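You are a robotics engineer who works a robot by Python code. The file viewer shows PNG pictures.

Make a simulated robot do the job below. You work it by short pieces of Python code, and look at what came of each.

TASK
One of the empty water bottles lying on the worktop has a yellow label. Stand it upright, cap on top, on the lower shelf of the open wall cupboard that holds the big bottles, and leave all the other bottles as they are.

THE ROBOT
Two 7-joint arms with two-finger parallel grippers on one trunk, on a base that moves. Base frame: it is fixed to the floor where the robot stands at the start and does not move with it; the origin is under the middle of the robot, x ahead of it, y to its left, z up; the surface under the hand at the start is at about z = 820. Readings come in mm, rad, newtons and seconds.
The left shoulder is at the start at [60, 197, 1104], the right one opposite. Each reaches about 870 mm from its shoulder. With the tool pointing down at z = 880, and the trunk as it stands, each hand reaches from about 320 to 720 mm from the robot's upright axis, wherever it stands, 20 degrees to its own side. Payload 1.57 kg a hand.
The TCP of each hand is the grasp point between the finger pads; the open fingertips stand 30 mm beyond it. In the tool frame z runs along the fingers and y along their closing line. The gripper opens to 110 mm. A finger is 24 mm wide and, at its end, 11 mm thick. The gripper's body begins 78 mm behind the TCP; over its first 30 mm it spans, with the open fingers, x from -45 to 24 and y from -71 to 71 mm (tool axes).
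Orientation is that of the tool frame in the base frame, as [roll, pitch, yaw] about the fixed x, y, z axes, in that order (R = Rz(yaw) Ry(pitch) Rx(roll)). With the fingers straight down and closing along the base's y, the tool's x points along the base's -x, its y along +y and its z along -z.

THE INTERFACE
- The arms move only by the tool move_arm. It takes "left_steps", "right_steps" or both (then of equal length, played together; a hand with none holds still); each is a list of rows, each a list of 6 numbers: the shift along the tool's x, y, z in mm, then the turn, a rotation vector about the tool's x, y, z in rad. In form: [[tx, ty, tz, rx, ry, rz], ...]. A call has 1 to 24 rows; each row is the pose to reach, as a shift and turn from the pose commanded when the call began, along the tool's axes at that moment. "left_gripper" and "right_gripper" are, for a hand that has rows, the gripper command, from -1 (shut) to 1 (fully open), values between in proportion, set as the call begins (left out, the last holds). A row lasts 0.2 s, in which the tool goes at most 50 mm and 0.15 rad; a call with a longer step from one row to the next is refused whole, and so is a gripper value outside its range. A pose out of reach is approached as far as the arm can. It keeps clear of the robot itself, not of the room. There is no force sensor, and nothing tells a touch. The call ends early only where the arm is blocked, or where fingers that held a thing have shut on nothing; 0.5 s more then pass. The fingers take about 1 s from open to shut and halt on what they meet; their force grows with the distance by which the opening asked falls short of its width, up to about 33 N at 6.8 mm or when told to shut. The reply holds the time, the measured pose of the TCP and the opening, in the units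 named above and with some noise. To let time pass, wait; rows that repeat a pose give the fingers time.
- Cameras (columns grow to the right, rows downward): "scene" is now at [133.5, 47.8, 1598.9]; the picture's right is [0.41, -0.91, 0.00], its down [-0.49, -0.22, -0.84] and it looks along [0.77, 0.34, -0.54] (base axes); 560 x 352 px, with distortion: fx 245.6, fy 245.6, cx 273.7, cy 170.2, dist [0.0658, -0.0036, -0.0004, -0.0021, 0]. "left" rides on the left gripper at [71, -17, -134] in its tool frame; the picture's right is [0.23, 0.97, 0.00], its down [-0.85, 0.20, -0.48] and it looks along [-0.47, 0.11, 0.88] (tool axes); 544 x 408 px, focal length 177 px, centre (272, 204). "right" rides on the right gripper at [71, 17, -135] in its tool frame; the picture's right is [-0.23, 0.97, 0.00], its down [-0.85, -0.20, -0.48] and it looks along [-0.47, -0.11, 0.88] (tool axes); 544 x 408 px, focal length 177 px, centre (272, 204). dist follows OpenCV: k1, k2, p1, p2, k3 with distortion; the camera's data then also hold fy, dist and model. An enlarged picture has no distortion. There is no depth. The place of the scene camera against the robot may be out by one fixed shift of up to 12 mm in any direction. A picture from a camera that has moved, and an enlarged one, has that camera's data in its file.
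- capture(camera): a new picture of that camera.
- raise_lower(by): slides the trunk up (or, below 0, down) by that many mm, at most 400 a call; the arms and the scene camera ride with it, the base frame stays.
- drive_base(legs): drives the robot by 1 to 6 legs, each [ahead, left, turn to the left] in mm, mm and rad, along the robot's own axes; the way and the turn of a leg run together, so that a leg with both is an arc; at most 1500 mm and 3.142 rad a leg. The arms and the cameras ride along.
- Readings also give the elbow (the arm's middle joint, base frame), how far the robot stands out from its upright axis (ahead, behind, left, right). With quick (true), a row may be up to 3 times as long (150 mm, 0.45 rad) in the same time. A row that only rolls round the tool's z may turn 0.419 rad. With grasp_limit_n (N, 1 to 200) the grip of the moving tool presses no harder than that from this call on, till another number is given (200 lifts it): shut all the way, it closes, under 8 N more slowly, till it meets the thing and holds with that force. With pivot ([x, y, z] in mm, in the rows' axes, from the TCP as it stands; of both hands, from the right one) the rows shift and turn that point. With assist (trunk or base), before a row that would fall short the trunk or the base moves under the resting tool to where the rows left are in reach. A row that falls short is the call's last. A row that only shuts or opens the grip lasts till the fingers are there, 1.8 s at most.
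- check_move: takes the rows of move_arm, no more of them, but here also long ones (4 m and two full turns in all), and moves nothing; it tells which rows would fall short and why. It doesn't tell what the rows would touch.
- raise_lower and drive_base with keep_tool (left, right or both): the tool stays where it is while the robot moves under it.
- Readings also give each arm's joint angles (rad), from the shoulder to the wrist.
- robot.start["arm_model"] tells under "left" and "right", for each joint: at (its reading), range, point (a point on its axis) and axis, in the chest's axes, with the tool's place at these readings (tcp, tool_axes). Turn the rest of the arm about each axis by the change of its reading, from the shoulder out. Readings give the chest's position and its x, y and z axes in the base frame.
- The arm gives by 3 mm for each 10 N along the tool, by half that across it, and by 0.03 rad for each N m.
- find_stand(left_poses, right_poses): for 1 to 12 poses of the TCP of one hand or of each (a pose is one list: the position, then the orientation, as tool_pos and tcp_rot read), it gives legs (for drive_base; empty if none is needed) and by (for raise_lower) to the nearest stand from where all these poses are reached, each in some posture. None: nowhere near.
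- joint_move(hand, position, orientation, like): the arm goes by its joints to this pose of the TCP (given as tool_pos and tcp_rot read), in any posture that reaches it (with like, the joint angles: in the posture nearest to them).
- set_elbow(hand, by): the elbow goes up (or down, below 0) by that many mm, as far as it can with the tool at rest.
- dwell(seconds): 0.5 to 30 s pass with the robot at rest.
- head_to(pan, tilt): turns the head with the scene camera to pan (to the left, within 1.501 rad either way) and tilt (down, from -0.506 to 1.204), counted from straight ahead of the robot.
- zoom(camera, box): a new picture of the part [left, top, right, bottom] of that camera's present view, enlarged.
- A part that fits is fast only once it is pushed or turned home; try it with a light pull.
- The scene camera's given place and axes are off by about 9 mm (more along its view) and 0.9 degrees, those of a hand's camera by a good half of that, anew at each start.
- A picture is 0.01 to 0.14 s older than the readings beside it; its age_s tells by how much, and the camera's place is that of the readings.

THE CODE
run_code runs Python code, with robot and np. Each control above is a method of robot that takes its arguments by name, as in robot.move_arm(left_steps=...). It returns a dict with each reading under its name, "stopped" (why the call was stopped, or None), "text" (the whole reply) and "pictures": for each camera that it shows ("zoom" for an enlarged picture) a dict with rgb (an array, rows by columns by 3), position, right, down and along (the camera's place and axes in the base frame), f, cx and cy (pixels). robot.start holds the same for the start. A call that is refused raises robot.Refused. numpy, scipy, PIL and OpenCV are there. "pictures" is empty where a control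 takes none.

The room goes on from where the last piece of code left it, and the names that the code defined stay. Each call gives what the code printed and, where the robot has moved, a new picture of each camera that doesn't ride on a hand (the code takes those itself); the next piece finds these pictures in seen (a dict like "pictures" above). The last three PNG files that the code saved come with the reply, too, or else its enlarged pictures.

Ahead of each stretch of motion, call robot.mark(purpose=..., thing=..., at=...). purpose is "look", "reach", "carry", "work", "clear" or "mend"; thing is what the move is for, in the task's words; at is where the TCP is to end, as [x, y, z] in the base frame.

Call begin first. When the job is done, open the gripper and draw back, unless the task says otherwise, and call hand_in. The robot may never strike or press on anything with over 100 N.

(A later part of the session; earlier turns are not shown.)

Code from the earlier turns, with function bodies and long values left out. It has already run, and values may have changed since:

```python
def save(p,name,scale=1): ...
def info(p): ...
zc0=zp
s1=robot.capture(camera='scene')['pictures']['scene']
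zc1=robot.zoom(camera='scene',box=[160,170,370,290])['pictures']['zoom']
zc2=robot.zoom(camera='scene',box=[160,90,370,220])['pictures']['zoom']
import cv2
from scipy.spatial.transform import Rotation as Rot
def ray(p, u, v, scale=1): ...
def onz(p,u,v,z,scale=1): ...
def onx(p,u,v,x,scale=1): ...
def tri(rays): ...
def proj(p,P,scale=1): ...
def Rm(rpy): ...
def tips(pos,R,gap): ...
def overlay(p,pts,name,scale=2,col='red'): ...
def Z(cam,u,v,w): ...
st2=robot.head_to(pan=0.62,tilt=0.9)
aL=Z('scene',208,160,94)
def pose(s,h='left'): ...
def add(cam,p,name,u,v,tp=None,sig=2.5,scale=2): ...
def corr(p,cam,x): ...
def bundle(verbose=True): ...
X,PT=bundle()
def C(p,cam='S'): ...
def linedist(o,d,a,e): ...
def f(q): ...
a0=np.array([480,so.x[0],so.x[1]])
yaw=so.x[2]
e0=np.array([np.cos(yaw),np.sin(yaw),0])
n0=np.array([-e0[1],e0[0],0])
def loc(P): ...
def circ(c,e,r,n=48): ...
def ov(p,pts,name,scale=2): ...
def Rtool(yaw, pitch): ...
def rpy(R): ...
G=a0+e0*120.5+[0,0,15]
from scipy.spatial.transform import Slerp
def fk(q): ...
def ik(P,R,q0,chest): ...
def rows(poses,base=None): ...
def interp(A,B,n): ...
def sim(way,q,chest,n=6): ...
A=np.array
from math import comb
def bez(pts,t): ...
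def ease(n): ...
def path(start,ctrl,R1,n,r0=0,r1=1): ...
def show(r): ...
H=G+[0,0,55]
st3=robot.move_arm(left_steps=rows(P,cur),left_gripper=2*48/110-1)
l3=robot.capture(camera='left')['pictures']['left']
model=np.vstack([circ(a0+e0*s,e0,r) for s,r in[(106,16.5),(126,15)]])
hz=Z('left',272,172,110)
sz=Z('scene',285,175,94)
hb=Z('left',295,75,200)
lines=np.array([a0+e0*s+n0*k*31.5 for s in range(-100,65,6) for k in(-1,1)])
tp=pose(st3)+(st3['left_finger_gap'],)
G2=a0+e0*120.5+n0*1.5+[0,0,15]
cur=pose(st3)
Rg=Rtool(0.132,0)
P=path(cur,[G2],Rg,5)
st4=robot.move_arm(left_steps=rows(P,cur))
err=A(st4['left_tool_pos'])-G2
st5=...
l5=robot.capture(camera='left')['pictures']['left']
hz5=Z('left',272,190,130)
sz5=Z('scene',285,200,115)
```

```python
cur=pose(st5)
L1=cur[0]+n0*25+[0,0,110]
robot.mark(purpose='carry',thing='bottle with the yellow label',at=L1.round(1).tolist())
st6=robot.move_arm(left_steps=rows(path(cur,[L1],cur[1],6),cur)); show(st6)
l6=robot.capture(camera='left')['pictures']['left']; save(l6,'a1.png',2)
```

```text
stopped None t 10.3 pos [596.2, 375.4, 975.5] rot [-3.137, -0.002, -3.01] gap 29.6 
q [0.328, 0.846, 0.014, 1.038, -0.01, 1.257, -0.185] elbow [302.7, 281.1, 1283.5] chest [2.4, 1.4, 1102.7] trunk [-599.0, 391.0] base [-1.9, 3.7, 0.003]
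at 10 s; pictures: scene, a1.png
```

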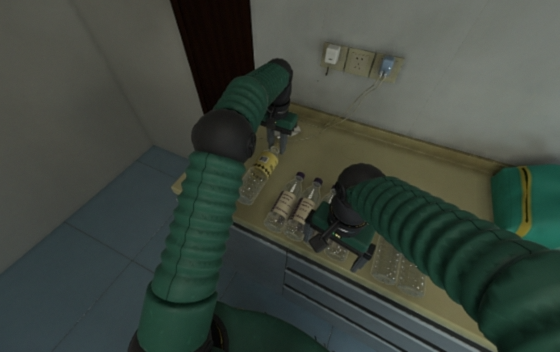

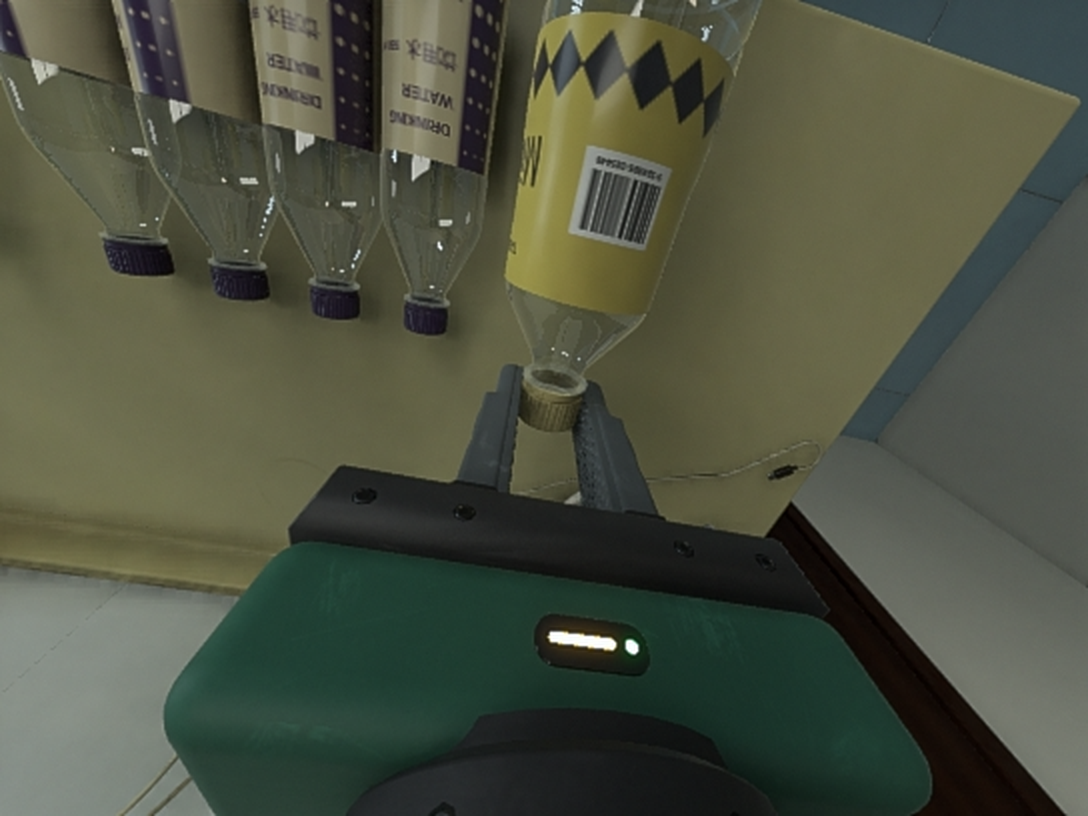

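```python
cur=pose(st6); chest=A(st6['chest position'])
U=A([505,485,1420.]); Ru=Rtool(0.27,np.pi/2)
P=path(cur,[A([585,430,1180.]),U],Ru,19)
q=A(st6['left_joint angles']); prev=cur
for p,R in P:
    q,e=ik(p,R,q,chest); pts=fk(q)[2]+chest
    print(p.round(),q.round(2),round(e,1),'elb',pts[3].round(),'wr',pts[5].round(),'base',(p+R@[224,0,15]).round(),round(np.linalg.norm(p-prev[0])),round(Rot.from_matrix(prev[1].T@R).magnitude(),3)); prev=(p,R)
print(robot.check_move(left_steps=rows(P,cur))['text'])
```

```text
[596. 376. 979.] [ 0.33  0.86  0.02  1.03 -0.01  1.26 -0.19] 0.0 elb [ 304.  280. 1281.] wr [ 594.  377. 1222.] base [374. 347. 962.] 3 0.011
[595. 379. 988.] [ 0.34  0.82  0.02  1.07 -0.    1.22 -0.19] 0.0 elb [ 296.  280. 1292.] wr [ 586.  378. 1231.] base [374. 349. 964.] 9 0.032
[ 594.  383. 1003.] [ 0.35  0.75  0.02  1.13  0.    1.17 -0.2 ] 0.0 elb [ 284.  278. 1307.] wr [ 572.  379. 1245.] base [375. 352. 967.] 16 0.052
[ 593.  388. 1023.] [ 0.37  0.68  0.02  1.21  0.02  1.1  -0.22] 0.0 elb [ 267.  276. 1325.] wr [ 554.  381. 1263.] base [376. 357. 972.] 21 0.071
[ 590.  395. 1048.] [ 0.4   0.58  0.03  1.3   0.03  1.01 -0.24] 0.0 elb [ 246.  273. 1344.] wr [ 531.  383. 1284.] base [379. 363. 978.] 26 0.088
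[ 587.  402. 1078.] [ 0.43  0.49  0.04  1.39  0.06  0.93 -0.27] 0.0 elb [ 221.  268. 1363.] wr [ 504.  385. 1306.] base [384. 371. 986.] 31 0.103
[ 582.  410. 1110.] [ 0.47  0.39  0.05  1.47  0.11  0.83 -0.32] 0.0 elb [ 194.  262. 1379.] wr [ 475.  388. 1327.] base [391. 380. 996.] 34 0.115
[ 576.  419. 1145.] [ 0.52  0.29  0.06  1.55  0.18  0.74 -0.38] 0.0 elb [ 167.  255. 1392.] wr [ 444.  390. 1347.] base [ 401.  391. 1008.] 37 0.123
[ 569.  428. 1182.] [ 0.57  0.2   0.08  1.61  0.28  0.66 -0.48] 0.0 elb [ 141.  245. 1402.] wr [ 413.  393. 1364.] base [ 413.  402. 1023.] 38 0.129
[ 561.  437. 1218.] [ 0.63  0.11  0.08  1.67  0.43  0.58 -0.62] 0.0 elb [ 119.  235. 1409.] wr [ 384.  396. 1379.] base [ 427.  414. 1040.] 39 0.13
[ 553.  446. 1255.] [ 0.67  0.04  0.07  1.72  0.62  0.52 -0.8 ] 0.0 elb [ 100.  225. 1413.] wr [ 357.  399. 1390.] base [ 442.  426. 1061.] 38 0.129
[ 544.  454. 1289.] [ 0.69 -0.01  0.04  1.75  0.85  0.49 -1.  ] 0.0 elb [  86.  215. 1415.] wr [ 334.  402. 1399.] base [ 457.  439. 1083.] 37 0.123
[ 535.  462. 1321.] [ 0.7  -0.05  0.01  1.77  1.07  0.47 -1.2 ] 0.0 elb [  75.  208. 1416.] wr [ 315.  406. 1406.] base [ 472.  451. 1106.] 34 0.115
[ 527.  469. 1350.] [ 0.7  -0.08 -0.03  1.79  1.27  0.48 -1.38] 0.0 elb [  67.  203. 1417.] wr [ 300.  410. 1411.] base [ 486.  462. 1129.] 31 0.103
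[ 520.  474. 1374.] [ 0.7  -0.1  -0.06  1.8   1.44  0.49 -1.53] 0.0 elb [  61.  200. 1417.] wr [ 288.  413. 1414.] base [ 498.  471. 1151.] 26 0.088
[ 514.  479. 1394.] [ 0.7  -0.12 -0.08  1.8   1.57  0.51 -1.64] 0.0 elb [  58.  198. 1417.] wr [ 280.  416. 1417.] base [ 507.  479. 1169.] 21 0.071
[ 509.  482. 1408.] [ 0.7  -0.12 -0.09  1.8   1.66  0.53 -1.72] 0.0 elb [  56.  197. 1417.] wr [ 275.  418. 1419.] base [ 514.  484. 1184.] 16 0.052
[ 506.  484. 1417.] [ 0.71 -0.13 -0.09  1.8   1.72  0.54 -1.76] 0.0 elb [  55.  196. 1417.] wr [ 272.  420. 1420.] base [ 518.  488. 1193.] 9 0.032
[ 505.  485. 1420.] [ 0.71 -0.13 -0.1   1.8   1.73  0.54 -1.77] 0.0 elb [  55.  196. 1417.] wr [ 271.  420. 1420.] base [ 519.  489. 1196.] 3 0.011
every row is in reach
at 10 s; pictures: scene
```

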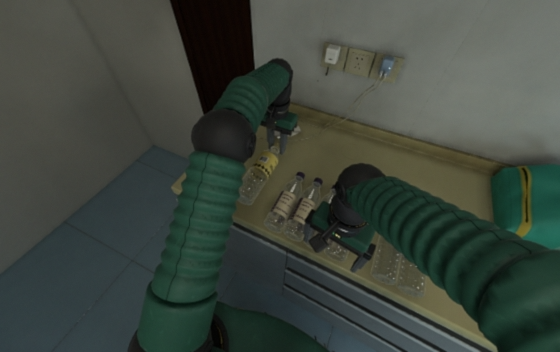

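```python
robot.mark(purpose='carry',thing='bottle with the yellow label',at=U.tolist())
st7=robot.move_arm(left_steps=rows(P,cur)); show(st7); print(pose(st7)[1])
robot.mark(purpose='look',thing='lower shelf of the open wall cupboard',at=U.tolist())
st8=robot.head_to(pan=0.68,tilt=0.45); show(st8)
l8=robot.capture(camera='left')['pictures']['left']; save(l8,'a1.png',2)
s8=robot.capture(camera='scene')['pictures']['scene']; save(s8,'a2.png',2)
for n in('FL','FR','FRo'): print(n,proj(C(l8,'L'),PT[n],2),proj(C(s8),PT[n],2))
```

```text
stopped None t 15.2 pos [502.8, 481.4, 1417.4] rot [1.127, 1.564, 1.395] gap 29.6 
q [0.696, -0.148, -0.101, 1.826, 1.745, 0.538, -1.794] elbow [49.3, 192.3, 1416.4] chest [1.2, 1.6, 1103.4] trunk [-599.0, 391.0] base [-1.9, 3.7, 0.003]
[[ 0.001 -0.265  0.964]
 [ 0.007  0.964  0.265]
 [-1.     0.006  0.003]]
stopped None t 16.5 pos [502.7, 481.9, 1417.4] rot [1.158, 1.564, 1.423] gap 29.6 
q [0.696, -0.147, -0.101, 1.824, 1.744, 0.539, -1.792] elbow [46.6, 193.5, 1417.2] chest [1.3, 1.6, 1103.4] trunk [-599.0, 391.0] base [-1.9, 3.7, 0.003]
FL [[637.971 493.378]] [[430.033 144.634]]
FR [[ 82.302 453.426]] [[793.492 158.469]]
FRo [[ 40.376 429.735]] [[811.92 179.53]]
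at 16 s; pictures: scene, a1.png, a2.png
```

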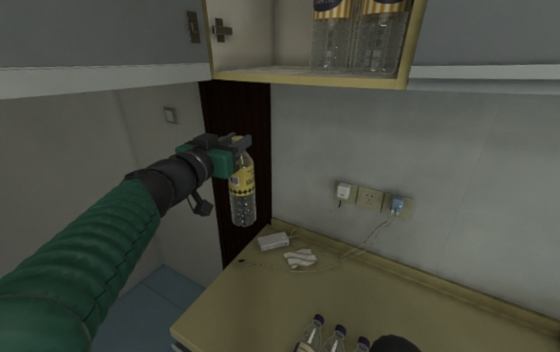

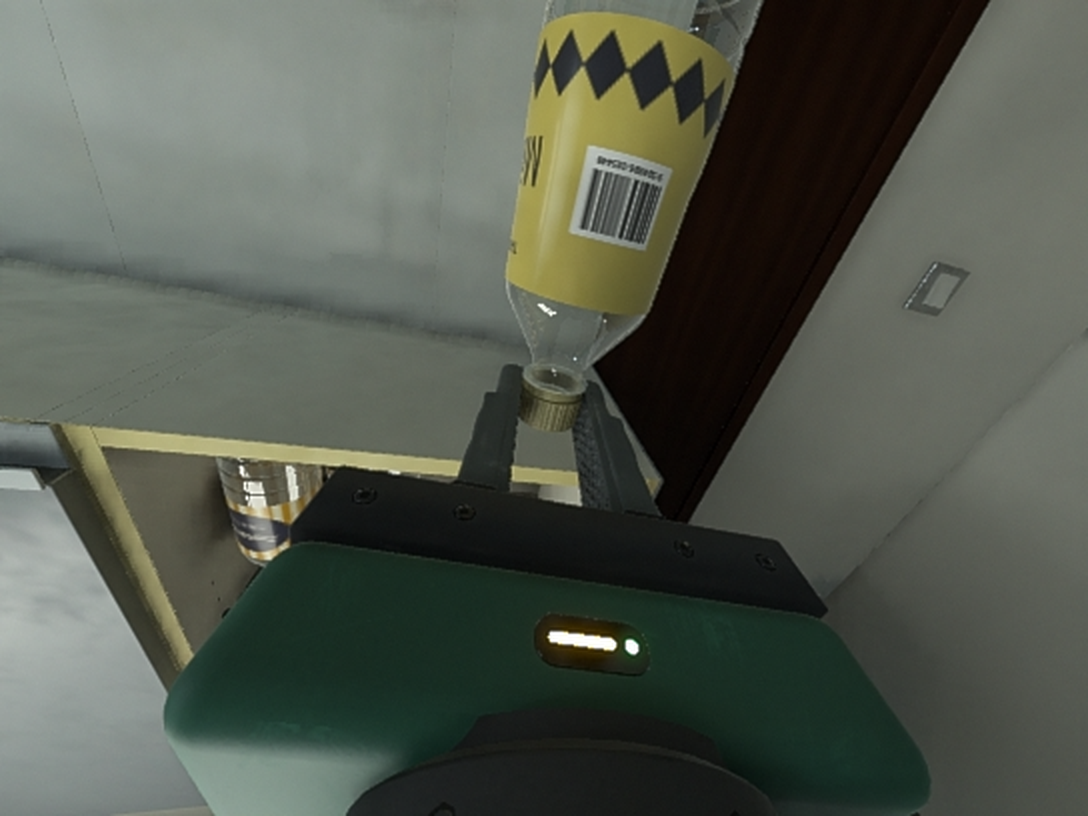

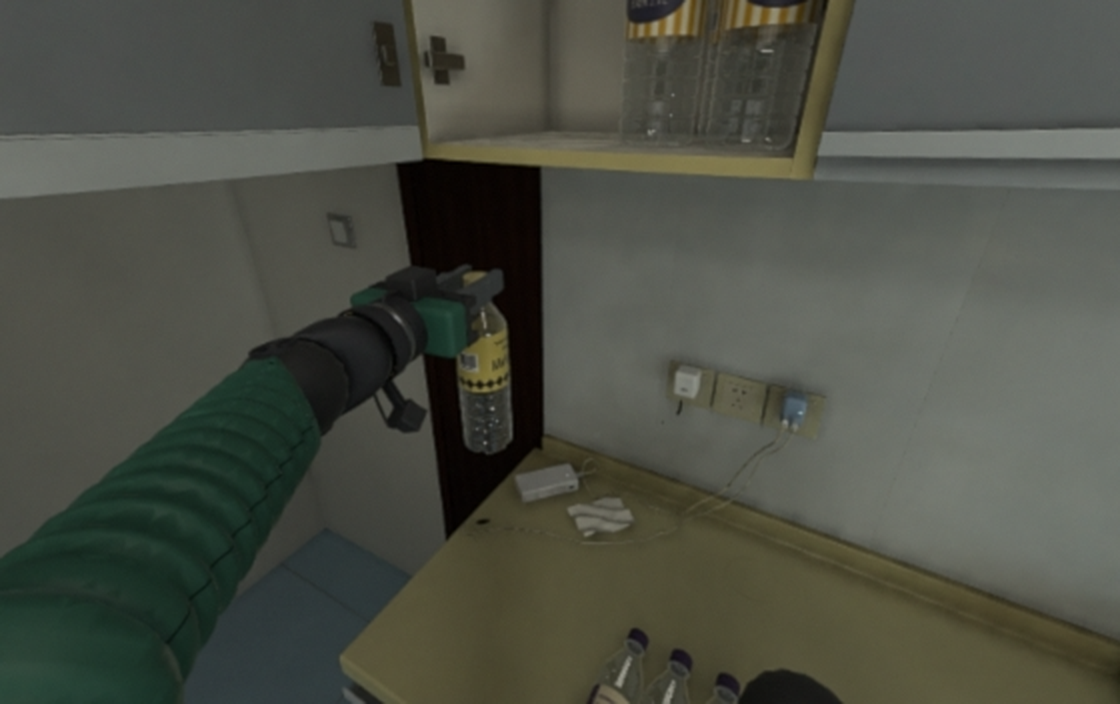

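```python
e1=Z('left',50,220,100); save(e1,'a1.png',2)
e2=Z('left',300,220,110); save(e2,'a2.png',2)
e3=Z('scene',235,180,170); 
p8,R8=pose(st8)
def bmodel(p,R): return np.vstack([circ(p+R@[s,0,14.5],R[:,0],r) for s,r in[(-6,15),(14,16.5),(216,32),(224,24)]])
ov(C(e3),bmodel(p8,R8),'a3.png')
```

```text
at 16 s; pictures: a1.png, a2.png, a3.png
```

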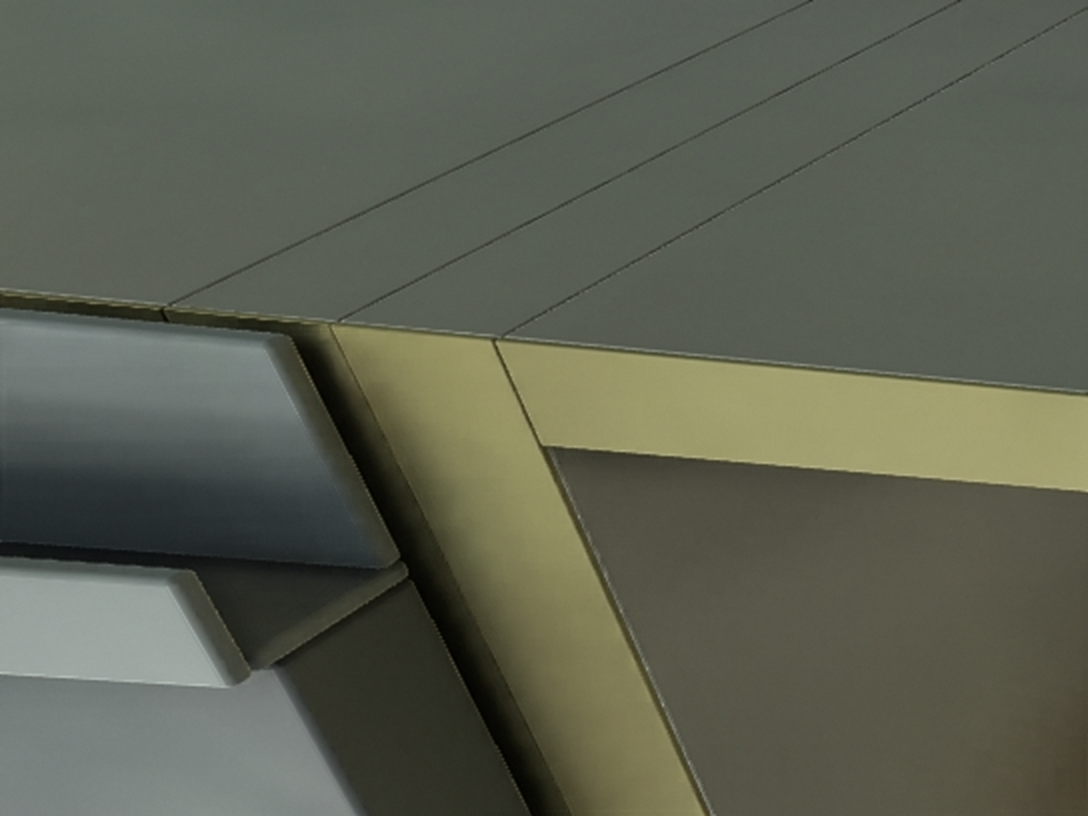

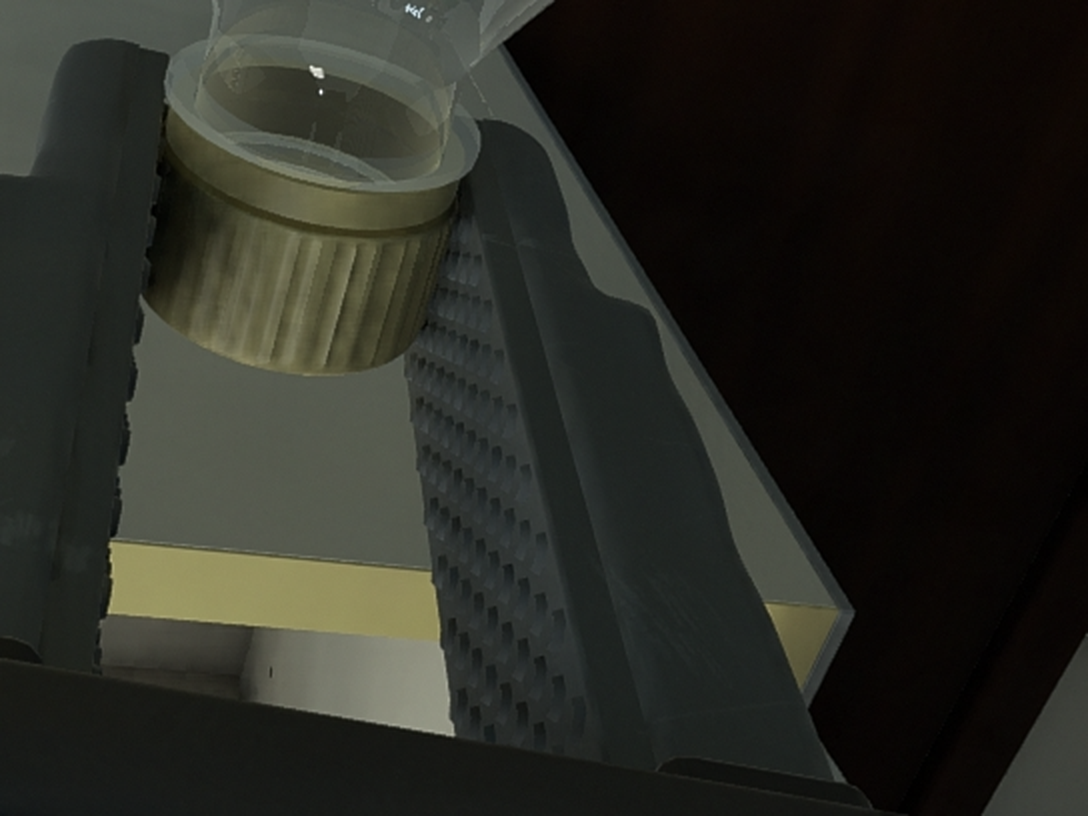

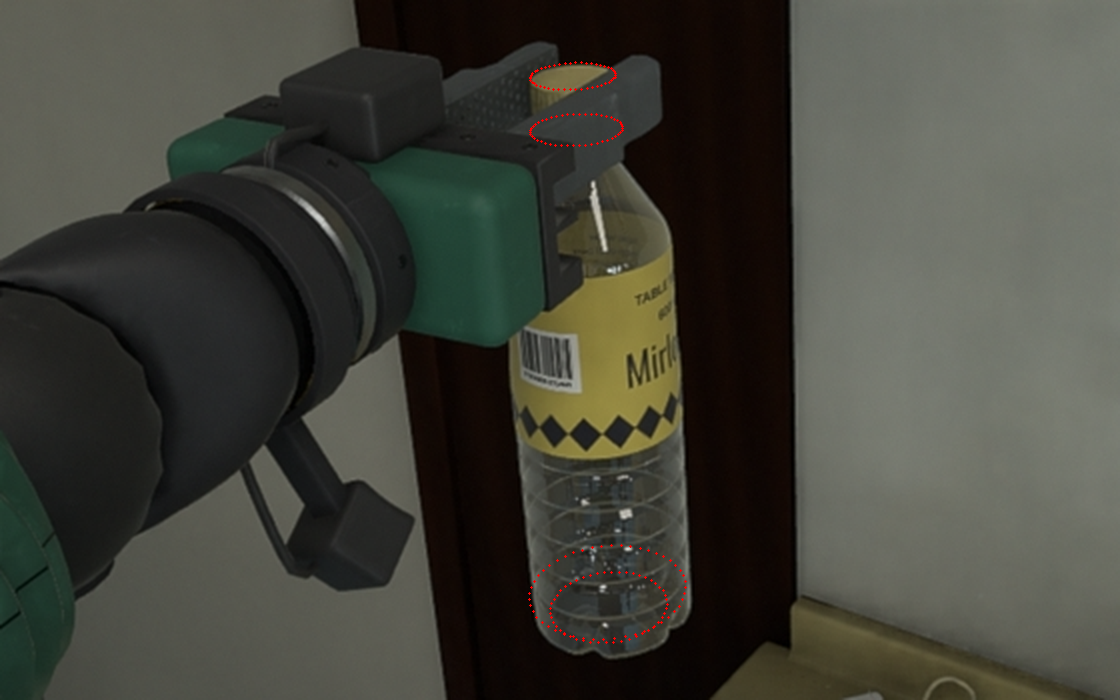

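```python
add('L',e1,'FR',542,446,sig=5); add('L',e1,'FRo',331,324,sig=6)
add('L',e1,'FRb',495,340,sig=5); add('S',zc1,'FRb',1002,544)
add('L',e2,'FLo',838,609,sig=5); add('S',zc1,'FLo',64,456,sig=4); add('S',zc0,'FLo',103,228,sig=4)
tp=pose(st8)
for n,a,b in[('tBR',(581,393),(588,146)),('tTR',(578,336),(569,232)),('td1',(584,434),(604,66)),('td0',(619,432),(566,63)),('td2',(551,431),(650,76))]:
    add('S',e3,n,*a,tp=tp); add('L',l8,n,*b,tp=tp,sig=1.5)
X,PT=bundle()
zb=PT['FLo'][2]
for uv in [(423,160),(230,179),(0,199)]: print('door',onz(C(s8),*uv,zb,2))
for uv in [(343,503),(170,549),(0,597)]: print('door',onz(C(s1),*uv,zb,2))
zsH=PT['FR'][2]
for n,uv in dict(FL=(87,423),FR=(1001,496),BL=(420,341),big1=(673,414),big2=(891,433),big3=(856,380)).items(): print(n,onz(C(zc1),*uv,zsH,2))
```

```text
S [ 0.005  0.011  0.013  3.893  2.553 16.644] 
L [  0.005   0.      0.003  -2.405  -4.519 -13.058] 
R [-0.006 -0.006 -0.005 -2.57   2.569 16.766] 
shift [3.443 3.833 2.156] pad [-0.053  1.136 -0.45 ]
BL [ 897.4  671.3 1557.3] [20.3 16.6  2.4]
FL [ 597.5  640.6 1553.8] [ 9.2 11.9  1.8]
FLo [ 593.   653.6 1537.4] [1.9 2.  1.3]
FR [ 654.2  204.6 1554.7] [1.3 0.8 0.8]
FRb [ 654.1  204.7 1537.5] [1.4 0.9 0.9]
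FRo [ 657.7  186.7 1537.7] [1.4 0.8 0.8]
b2b [426.9 276.3 878.3] [0.6 0.4 0.9]
b2t [511.1 288.5 879.1] [0.7 0.5 1.2]
b3b [439.1 210.8 878.9] [0.7 0.6 1.1]
b3t [522.8 222.5 880. ] [0.9 0.6 1.3]
b4b [450.4 140.1 881.6] [0.8 0.6 1.2]
b4c [481.6 153.4 878.3] [0.8 0.6 1.1]
b5a [464.4  78.7 881.8] [0.9 0.7 1.3]
b5b [490.8  82.3 880.4] [1.1 0.7 1.4]
d0 [483.2 311.  874.9] [0.6 0.5 1.1]
d1 [481.8 321.4 881.7] [0.5 0.5 1.1]
d2 [480.2 333.5 883.8] [0.5 0.6 1.1]
led [  25.5    6.3 -112.3] [0.6 0.3 0.7]
ring [583.9 346.8 852.9] [1.4 0.9 3.2]
s1 [ 24.  -46.2 -88.4] [0.5 0.4 0.7]
s2 [ 24.  -25.5 -88.5] [0.5 0.3 0.7]
s3 [ 24.1  24.9 -88.5] [0.9 0.6 1.1]
s4 [ 23.8  45.9 -88.3] [0.8 0.6 1. ]
tBR [ 99.7 -13.3 -17.5] [0.7 0.5 1.9]
tTR [ 76.9 -12.9 -16.4] [0.6 0.6 1.7]
td0 [117.6 -24.1 -10.5] [0.8 0.5 1.9]
td1 [117.1 -14.  -18.1] [0.9 0.5 2. ]
td2 [117.   -1.8 -21.1] [1.  0.7 2.3]
usb [652.3 663.6 822.8] [3.1 4.7 4.3]
yBL [495.8 350.2 880. ] [0.6 0.7 1.2]
yBR [499.2 323.9 881.3] [0.6 0.6 1.1]
rms 0.4262190163070966 [('L', 'p--', [-1.1, 2.4])]
door [ 574.075  629.156 1537.432]
door [ 342.393  618.166 1537.432]
door [ 197.208  608.078 1537.432]
door [ 583.909  642.134 1537.432]
door [ 393.298  628.716 1537.432]
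door [ 288.734  615.884 1537.432]
FL [ 593.48   636.808 1554.711]
FR [ 654.427  204.529 1554.711]
BL [ 913.637  684.185 1554.711]
big1 [ 744.487  388.818 1554.711]
big2 [ 747.625  277.94  1554.711]
big3 [ 883.551  344.562 1554.711]
at 16 s; pictures: none, as the robot has not moved
```

```python
robot.mark(purpose='carry',thing='bottle with the yellow label',at=(p8+[0,0,385]).round(1).tolist())
st9=robot.raise_lower(by=385); show(st9)
l9=robot.capture(camera='left')['pictures']['left']; save(l9,'a1.png',2)
p9,R9=pose(st9)
f1=Z('scene',300,200,220)
ec=A([np.cos(.139),np.sin(.139),0]); nc=A([-ec[1],ec[0],0])
edge=A([PT['FR']+nc*s for s in range(0,440,20)])
ov(C(f1),np.vstack([edge,bmodel(p9,R9),circ(A([744.5,388.8,1555]),A([0,0,1.]),40)]),'a2.png')
```

```text
stopped None t 21.6 pos [504.4, 482.7, 1801.5] rot [1.212, 1.567, 1.479] gap 29.6 
q [0.742, -0.147, -0.063, 1.826, 1.751, 0.546, -1.794] elbow [53.0, 193.5, 1798.9] chest [2.0, 3.2, 1487.6] trunk [-984.0, 6.0] base [-1.9, 3.7, 0.003]
at 22 s; pictures: scene, a1.png, a2.png
```

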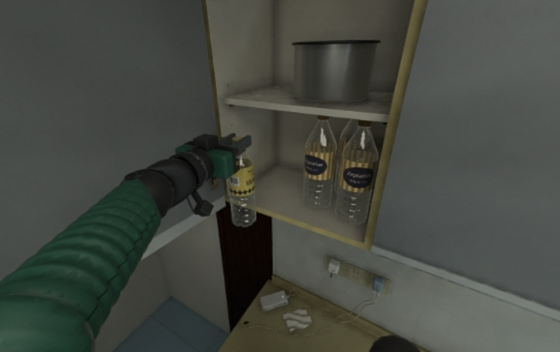

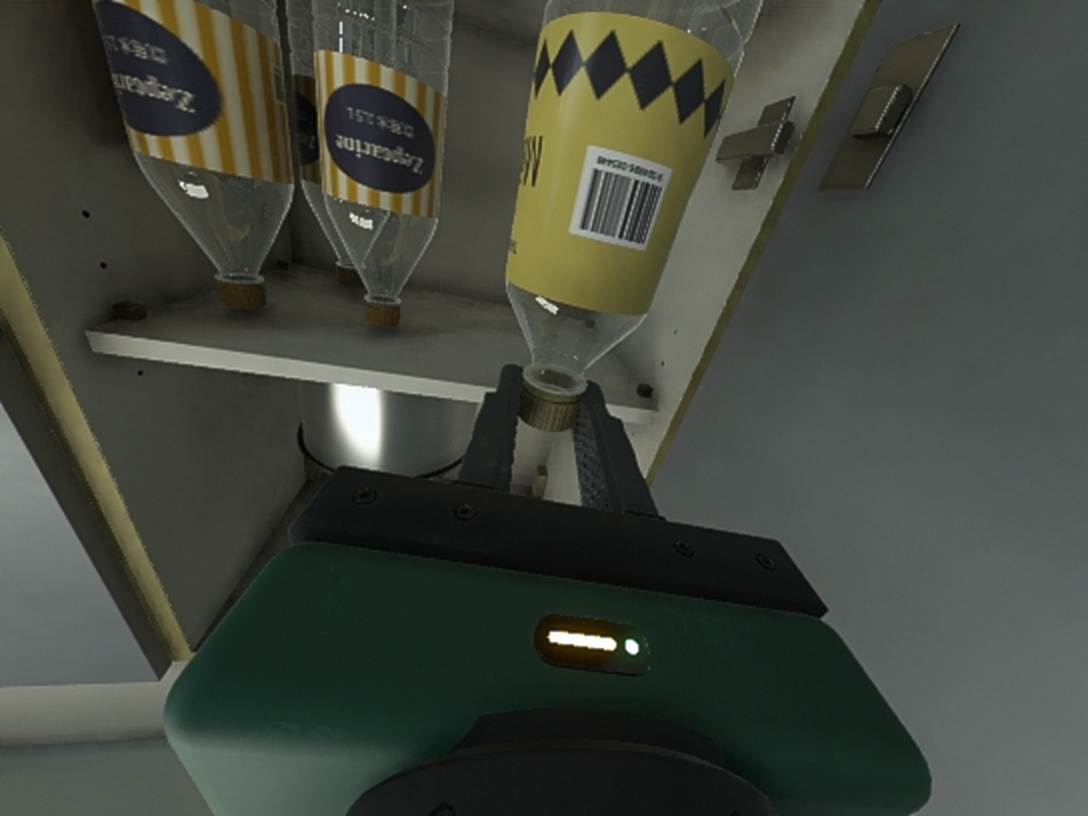

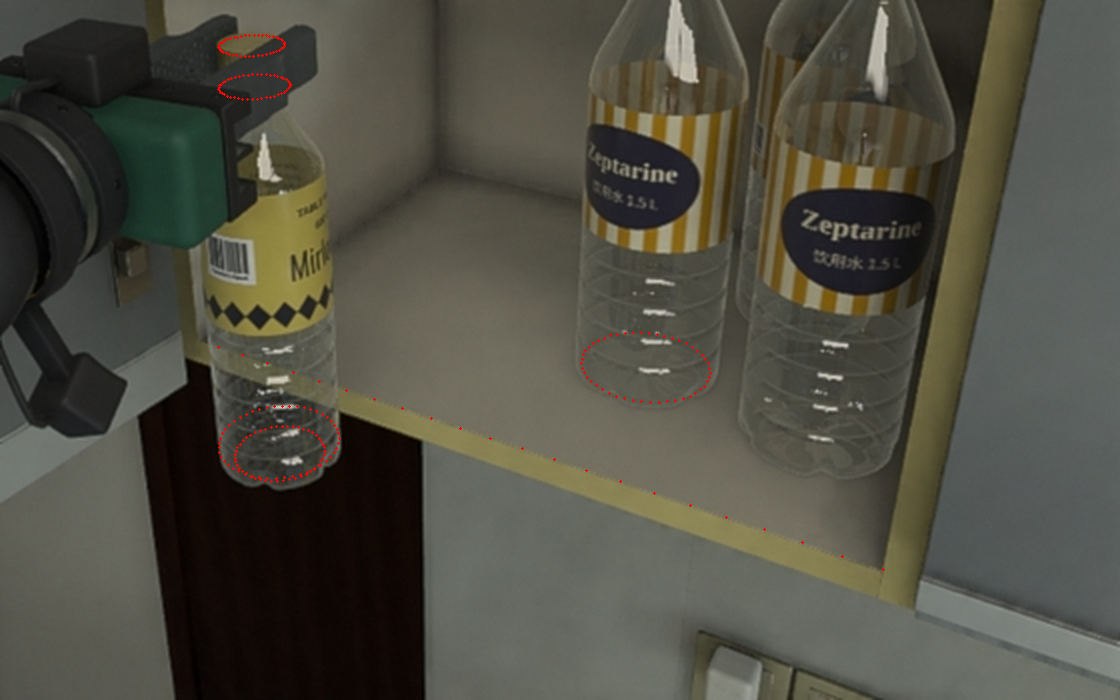

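```python
g1=Z('scene',243,208,70); 
g2=Z('scene',360,235,70)
g3=Z('scene',305,105,190)
ov(C(g1),np.vstack([circ(p9+R9@[s,0,12.5],R9[:,0],r) for s,r in[(218,32.3),(227,25)]]),'a1.png'); ov(C(g2),edge,'a2.png'); save(g3,'a3.png',2)
```

```text
at 22 s; pictures: a1.png, a2.png, a3.png
```

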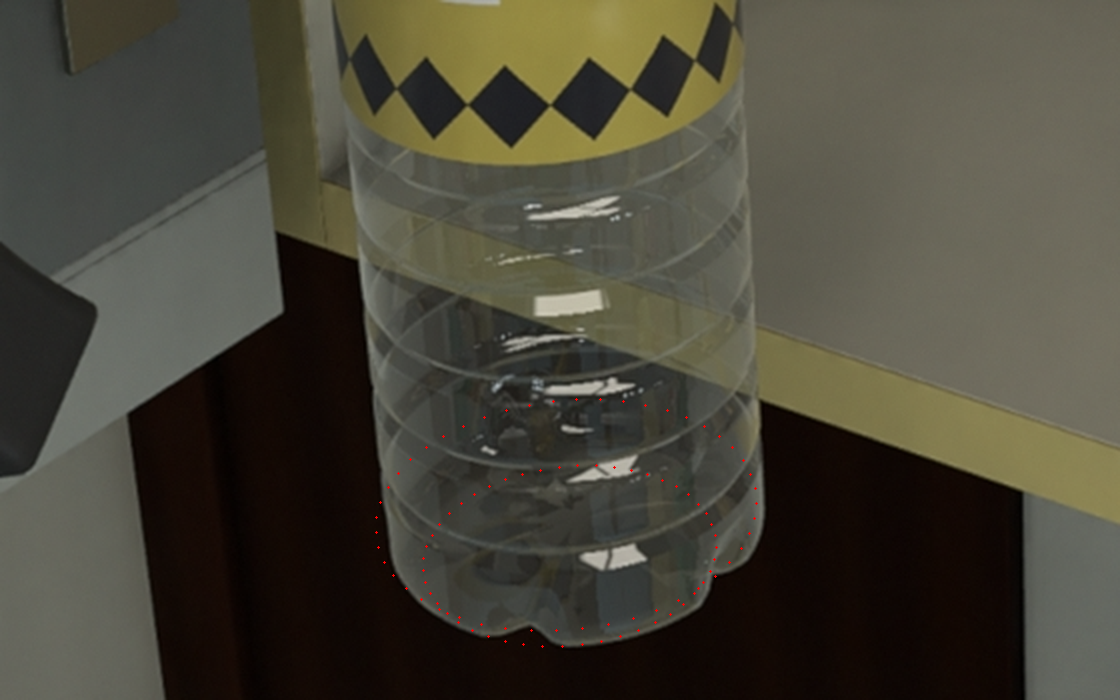

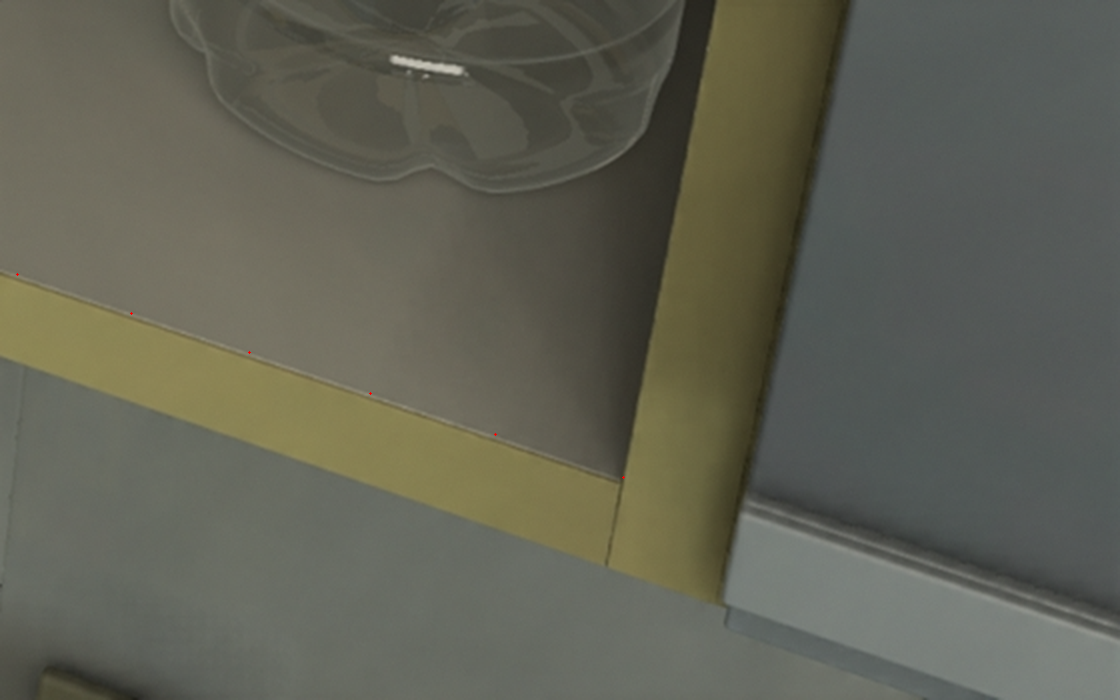

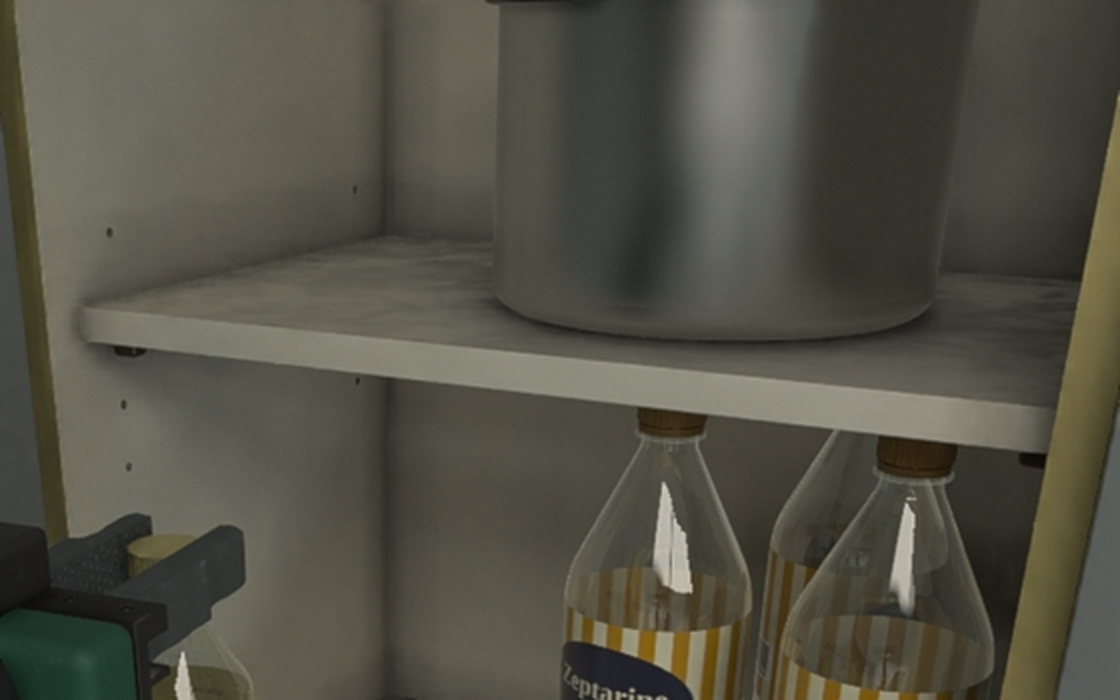

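```python
add('S',g2,'FR',621,483,sig=4); add('S',g2,'FRb',607,567,sig=4); add('S',g1,'FL',322,180,sig=4); add('S',f1,'BL',441,170,sig=3)
for n,a,b,c in[('h1',(124,404),(167,310),(662,363)),('h2',(128,466),(166,367),(676,332)),('UL',(86,341),(136,231),(656,409))]:
    add('S',g3,n,*a); add('S',zc2,n,*b); add('L',l9,n,*c,sig=1.5)
X,PT=bundle(False)
for n in('FL','FR','FRb','FLo','BL','h1','h2','UL','tBR','td1','td2'): print(n,PT[n].round(1))
O=PT['FL']
def cup(P): return A([(P-O)@ec,(P-O)@nc,P[2]])
print('big1',cup(onz(C(zc1),673,414,PT['FR'][2],2)),'FR',cup(PT['FR']),'UL',cup(PT['UL']),'tcp',cup(p9))
Rp=Rtool(0.27,np.pi/2)
Bt=O+ec*100-nc*125; 
T1=Bt-Rp[:,2]*13; T1[2]=1795
print(Bt,T1)
cur=(p9,R9); chest=A(st9['chest position'])
Pin=path(cur,[(p9+T1)/2+[0,0,9],T1],Rp,9)
q=A(st9['left_joint angles'])
for p,R in Pin:
    q,e=ik(p,R,q,chest); print(p.round(),q.round(2),round(e,1),'body corner',cup(p+R@[-45,71,-78]).round())
print(robot.check_move(left_steps=rows(Pin+[(T1-[0,0,18],Rp)],cur))['text'])
```

```text
FL [ 594.9  637.  1553.7]
FR [ 653.2  204.8 1554.2]
FRb [ 653.3  204.7 1537. ]
FLo [ 592.   652.7 1537. ]
BL [ 901.7  674.6 1556.4]
h1 [ 644.5  645.1 1819.1]
h2 [ 644.2  645.5 1787.2]
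UL [ 616.3  637.1 1855.8]
tBR [100.  -13.3 -17.3]
td1 [117.4 -13.9 -17.8]
td2 [117.4  -1.8 -20.7]
big1 [ 112.167 -266.856 1554.193] FR [  -2.152 -436.125 1554.193] UL [  21.262   -2.863 1855.812] tcp [-110.977 -140.253 1801.5  ]
[ 711.229  527.037 1553.659] [ 698.7    523.569 1795.   ]
[ 510.  484. 1802.] [ 0.74 -0.12 -0.06  1.81  1.76  0.54 -1.8 ] 0.0 body corner [-191.  -80. 1847.]
[ 527.  487. 1803.] [ 0.72 -0.07 -0.04  1.76  1.77  0.51 -1.81] 0.0 body corner [-174.  -78. 1848.]
[ 553.  493. 1803.] [ 0.71  0.   -0.02  1.68  1.78  0.47 -1.81] 0.0 body corner [-148.  -77. 1848.]
[ 585.  500. 1803.] [ 0.68  0.09 -0.    1.57  1.77  0.43 -1.79] 0.0 body corner [-116.  -74. 1848.]
[ 619.  507. 1802.] [ 0.65  0.2   0.01  1.44  1.74  0.38 -1.75] 0.0 body corner [ -81.  -72. 1847.]
[ 650.  513. 1800.] [ 0.62  0.3   0.01  1.31  1.67  0.34 -1.68] 0.0 body corner [ -49.  -70. 1845.]
[ 676.  519. 1798.] [ 0.59  0.39  0.    1.19  1.58  0.32 -1.58] 0.0 body corner [ -23.  -68. 1843.]
[ 693.  522. 1796.] [ 0.56  0.45 -0.02  1.1   1.51  0.31 -1.5 ] 0.0 body corner [  -5.  -67. 1841.]
[ 699.  524. 1795.] [ 0.55  0.47 -0.03  1.07  1.49  0.31 -1.46] 0.0 body corner [   1.  -66. 1840.]
every row is in reach
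at 22 s; pictures: scene
```

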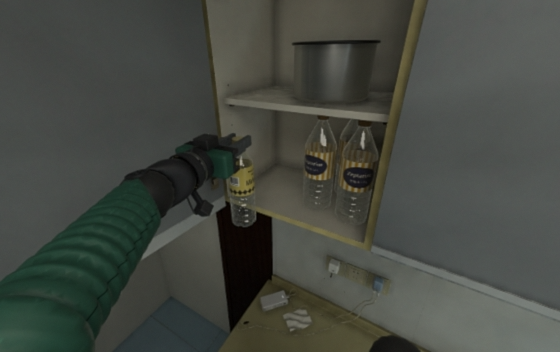

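```python
T1[2]=1788
Pin=path(cur,[A([T1[0]-15,T1[1]-3,1806]),T1],Rp,10)
robot.mark(purpose='carry',thing='bottle with the yellow label',at=[round(T1[0],1),round(T1[1],1),1780])
st10=robot.move_arm(left_steps=rows(Pin,cur)); show(st10); p10,R10=pose(st10); print(R10)
uv=proj(C(s8|{'position':f1['position']}),Bt+[0,0,20])[0]; print(uv)
k1=Z('scene',uv[0],uv[1],70)
ov(C(k1),np.vstack([circ(p10+R10@[s,0,12.5],R10[:,0],r) for s,r in[(227,25)]]),'a1.png')
l10=robot.capture(camera='left')['pictures']['left']; save(l10,'a2.png',2)
```

```text
stopped None t 24.1 pos [697.2, 524.0, 1791.5] rot [2.349, 1.568, 2.624] gap 29.6 
q [0.567, 0.45, -0.007, 1.1, 1.497, 0.3, -1.497] elbow [201.4, 288.4, 1750.5] chest [2.2, 3.1, 1487.1] trunk [-984.0, 6.0] base [-1.9, 3.7, 0.003]
[[-0.002 -0.272  0.962]
 [ 0.001  0.962  0.272]
 [-1.     0.002 -0.002]]
[275.621 188.068]
at 24 s; pictures: scene, a1.png, a2.png
```

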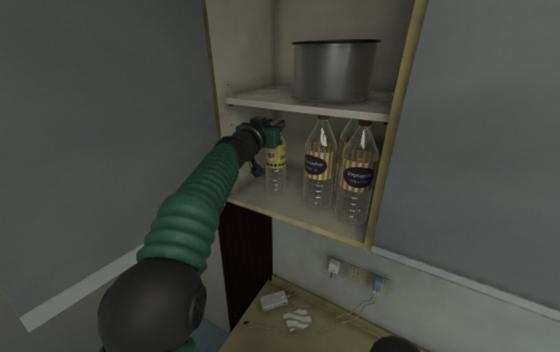

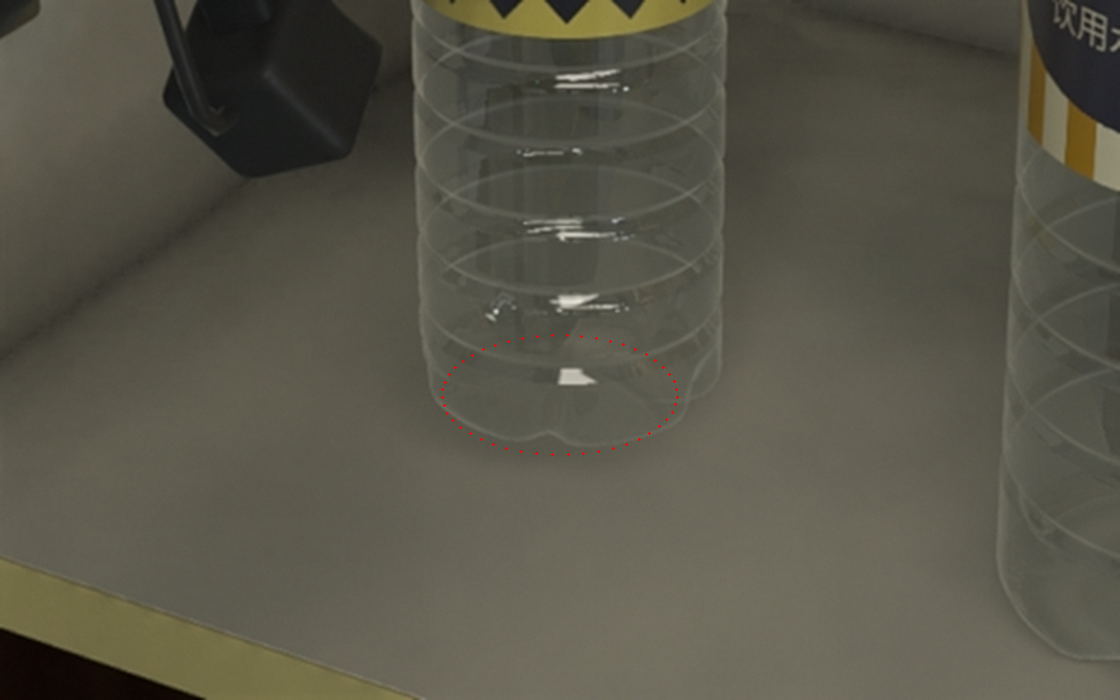

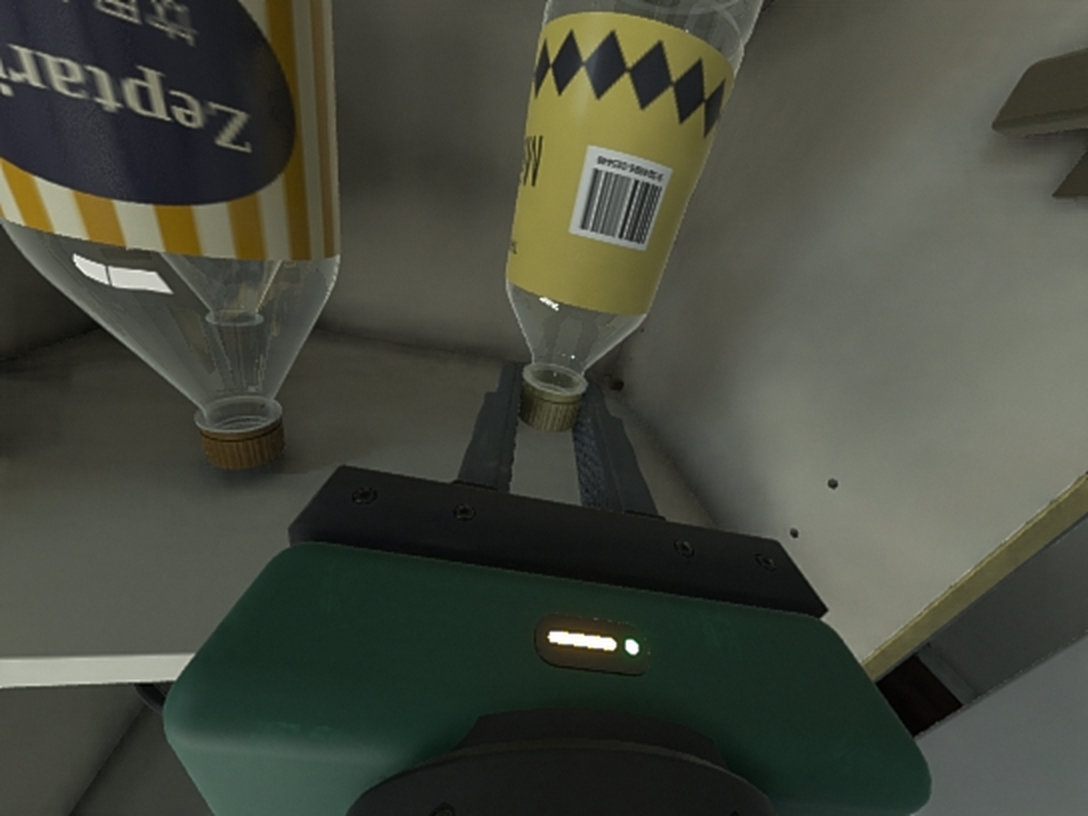

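```python
hA=Z('left',272,190,100)
cur=(p10,R10)
robot.mark(purpose='carry',thing='bottle with the yellow label',at=[697.2,524.0,1780])
st11=robot.move_arm(left_steps=rows(path(cur,[p10-[0,0,11.5]],R10,4),cur)); show(st11); p11,R11=pose(st11); print(R11)
k2=Z('scene',uv[0],uv[1],70)
ov(C(k2),np.vstack([circ(p11+R11@[s,0,12.5],R11[:,0],r) for s,r in[(227,25)]]),'a1.png')
hB=Z('left',272,190,100)
l11=robot.capture(camera='left')['pictures']['left']; save(l11,'a2.png',2)
def shift(a,b,box):
    l,t,r,bo=box; ga=cv2.cvtColor(np.uint8(a['rgb']),cv2.COLOR_RGB2GRAY)[t:bo,l:r].astype(np.float32); gb=cv2.cvtColor(np.uint8(b['rgb']),cv2.COLOR_RGB2GRAY)[t:bo,l:r].astype(np.float32)
    return cv2.phaseCorrelate(ga,gb,cv2.createHanningWindow(ga.shape[::-1],cv2.CV_32F))
print('in hand',shift(l10,l11,(270,10,350,130)),shift(hA,hB,(220,150,380,350)),'scene',shift(k1,k2,(210,0,360,240)))
```

```text
stopped None t 25.3 pos [699.2, 524.1, 1777.3] rot [2.134, 1.566, 2.408] gap 29.6 
q [0.597, 0.447, 0.038, 1.15, 1.639, 0.288, -1.665] elbow [198.1, 289.2, 1754.2] chest [2.0, 2.9, 1487.1] trunk [-984.0, 6.0] base [-1.9, 3.7, 0.003]
[[-0.004 -0.271  0.963]
 [ 0.003  0.963  0.271]
 [-1.     0.004 -0.003]]
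in hand ((-0.06479701914810931, -0.05105733517501676), 0.97711006462574) ((0.015251023021946253, 0.06662584022693352), 0.9639592370986938) scene ((-0.8978644599963985, 28.862864588357013), 0.5566871229807536)
at 25 s; pictures: scene, a1.png, a2.png
```

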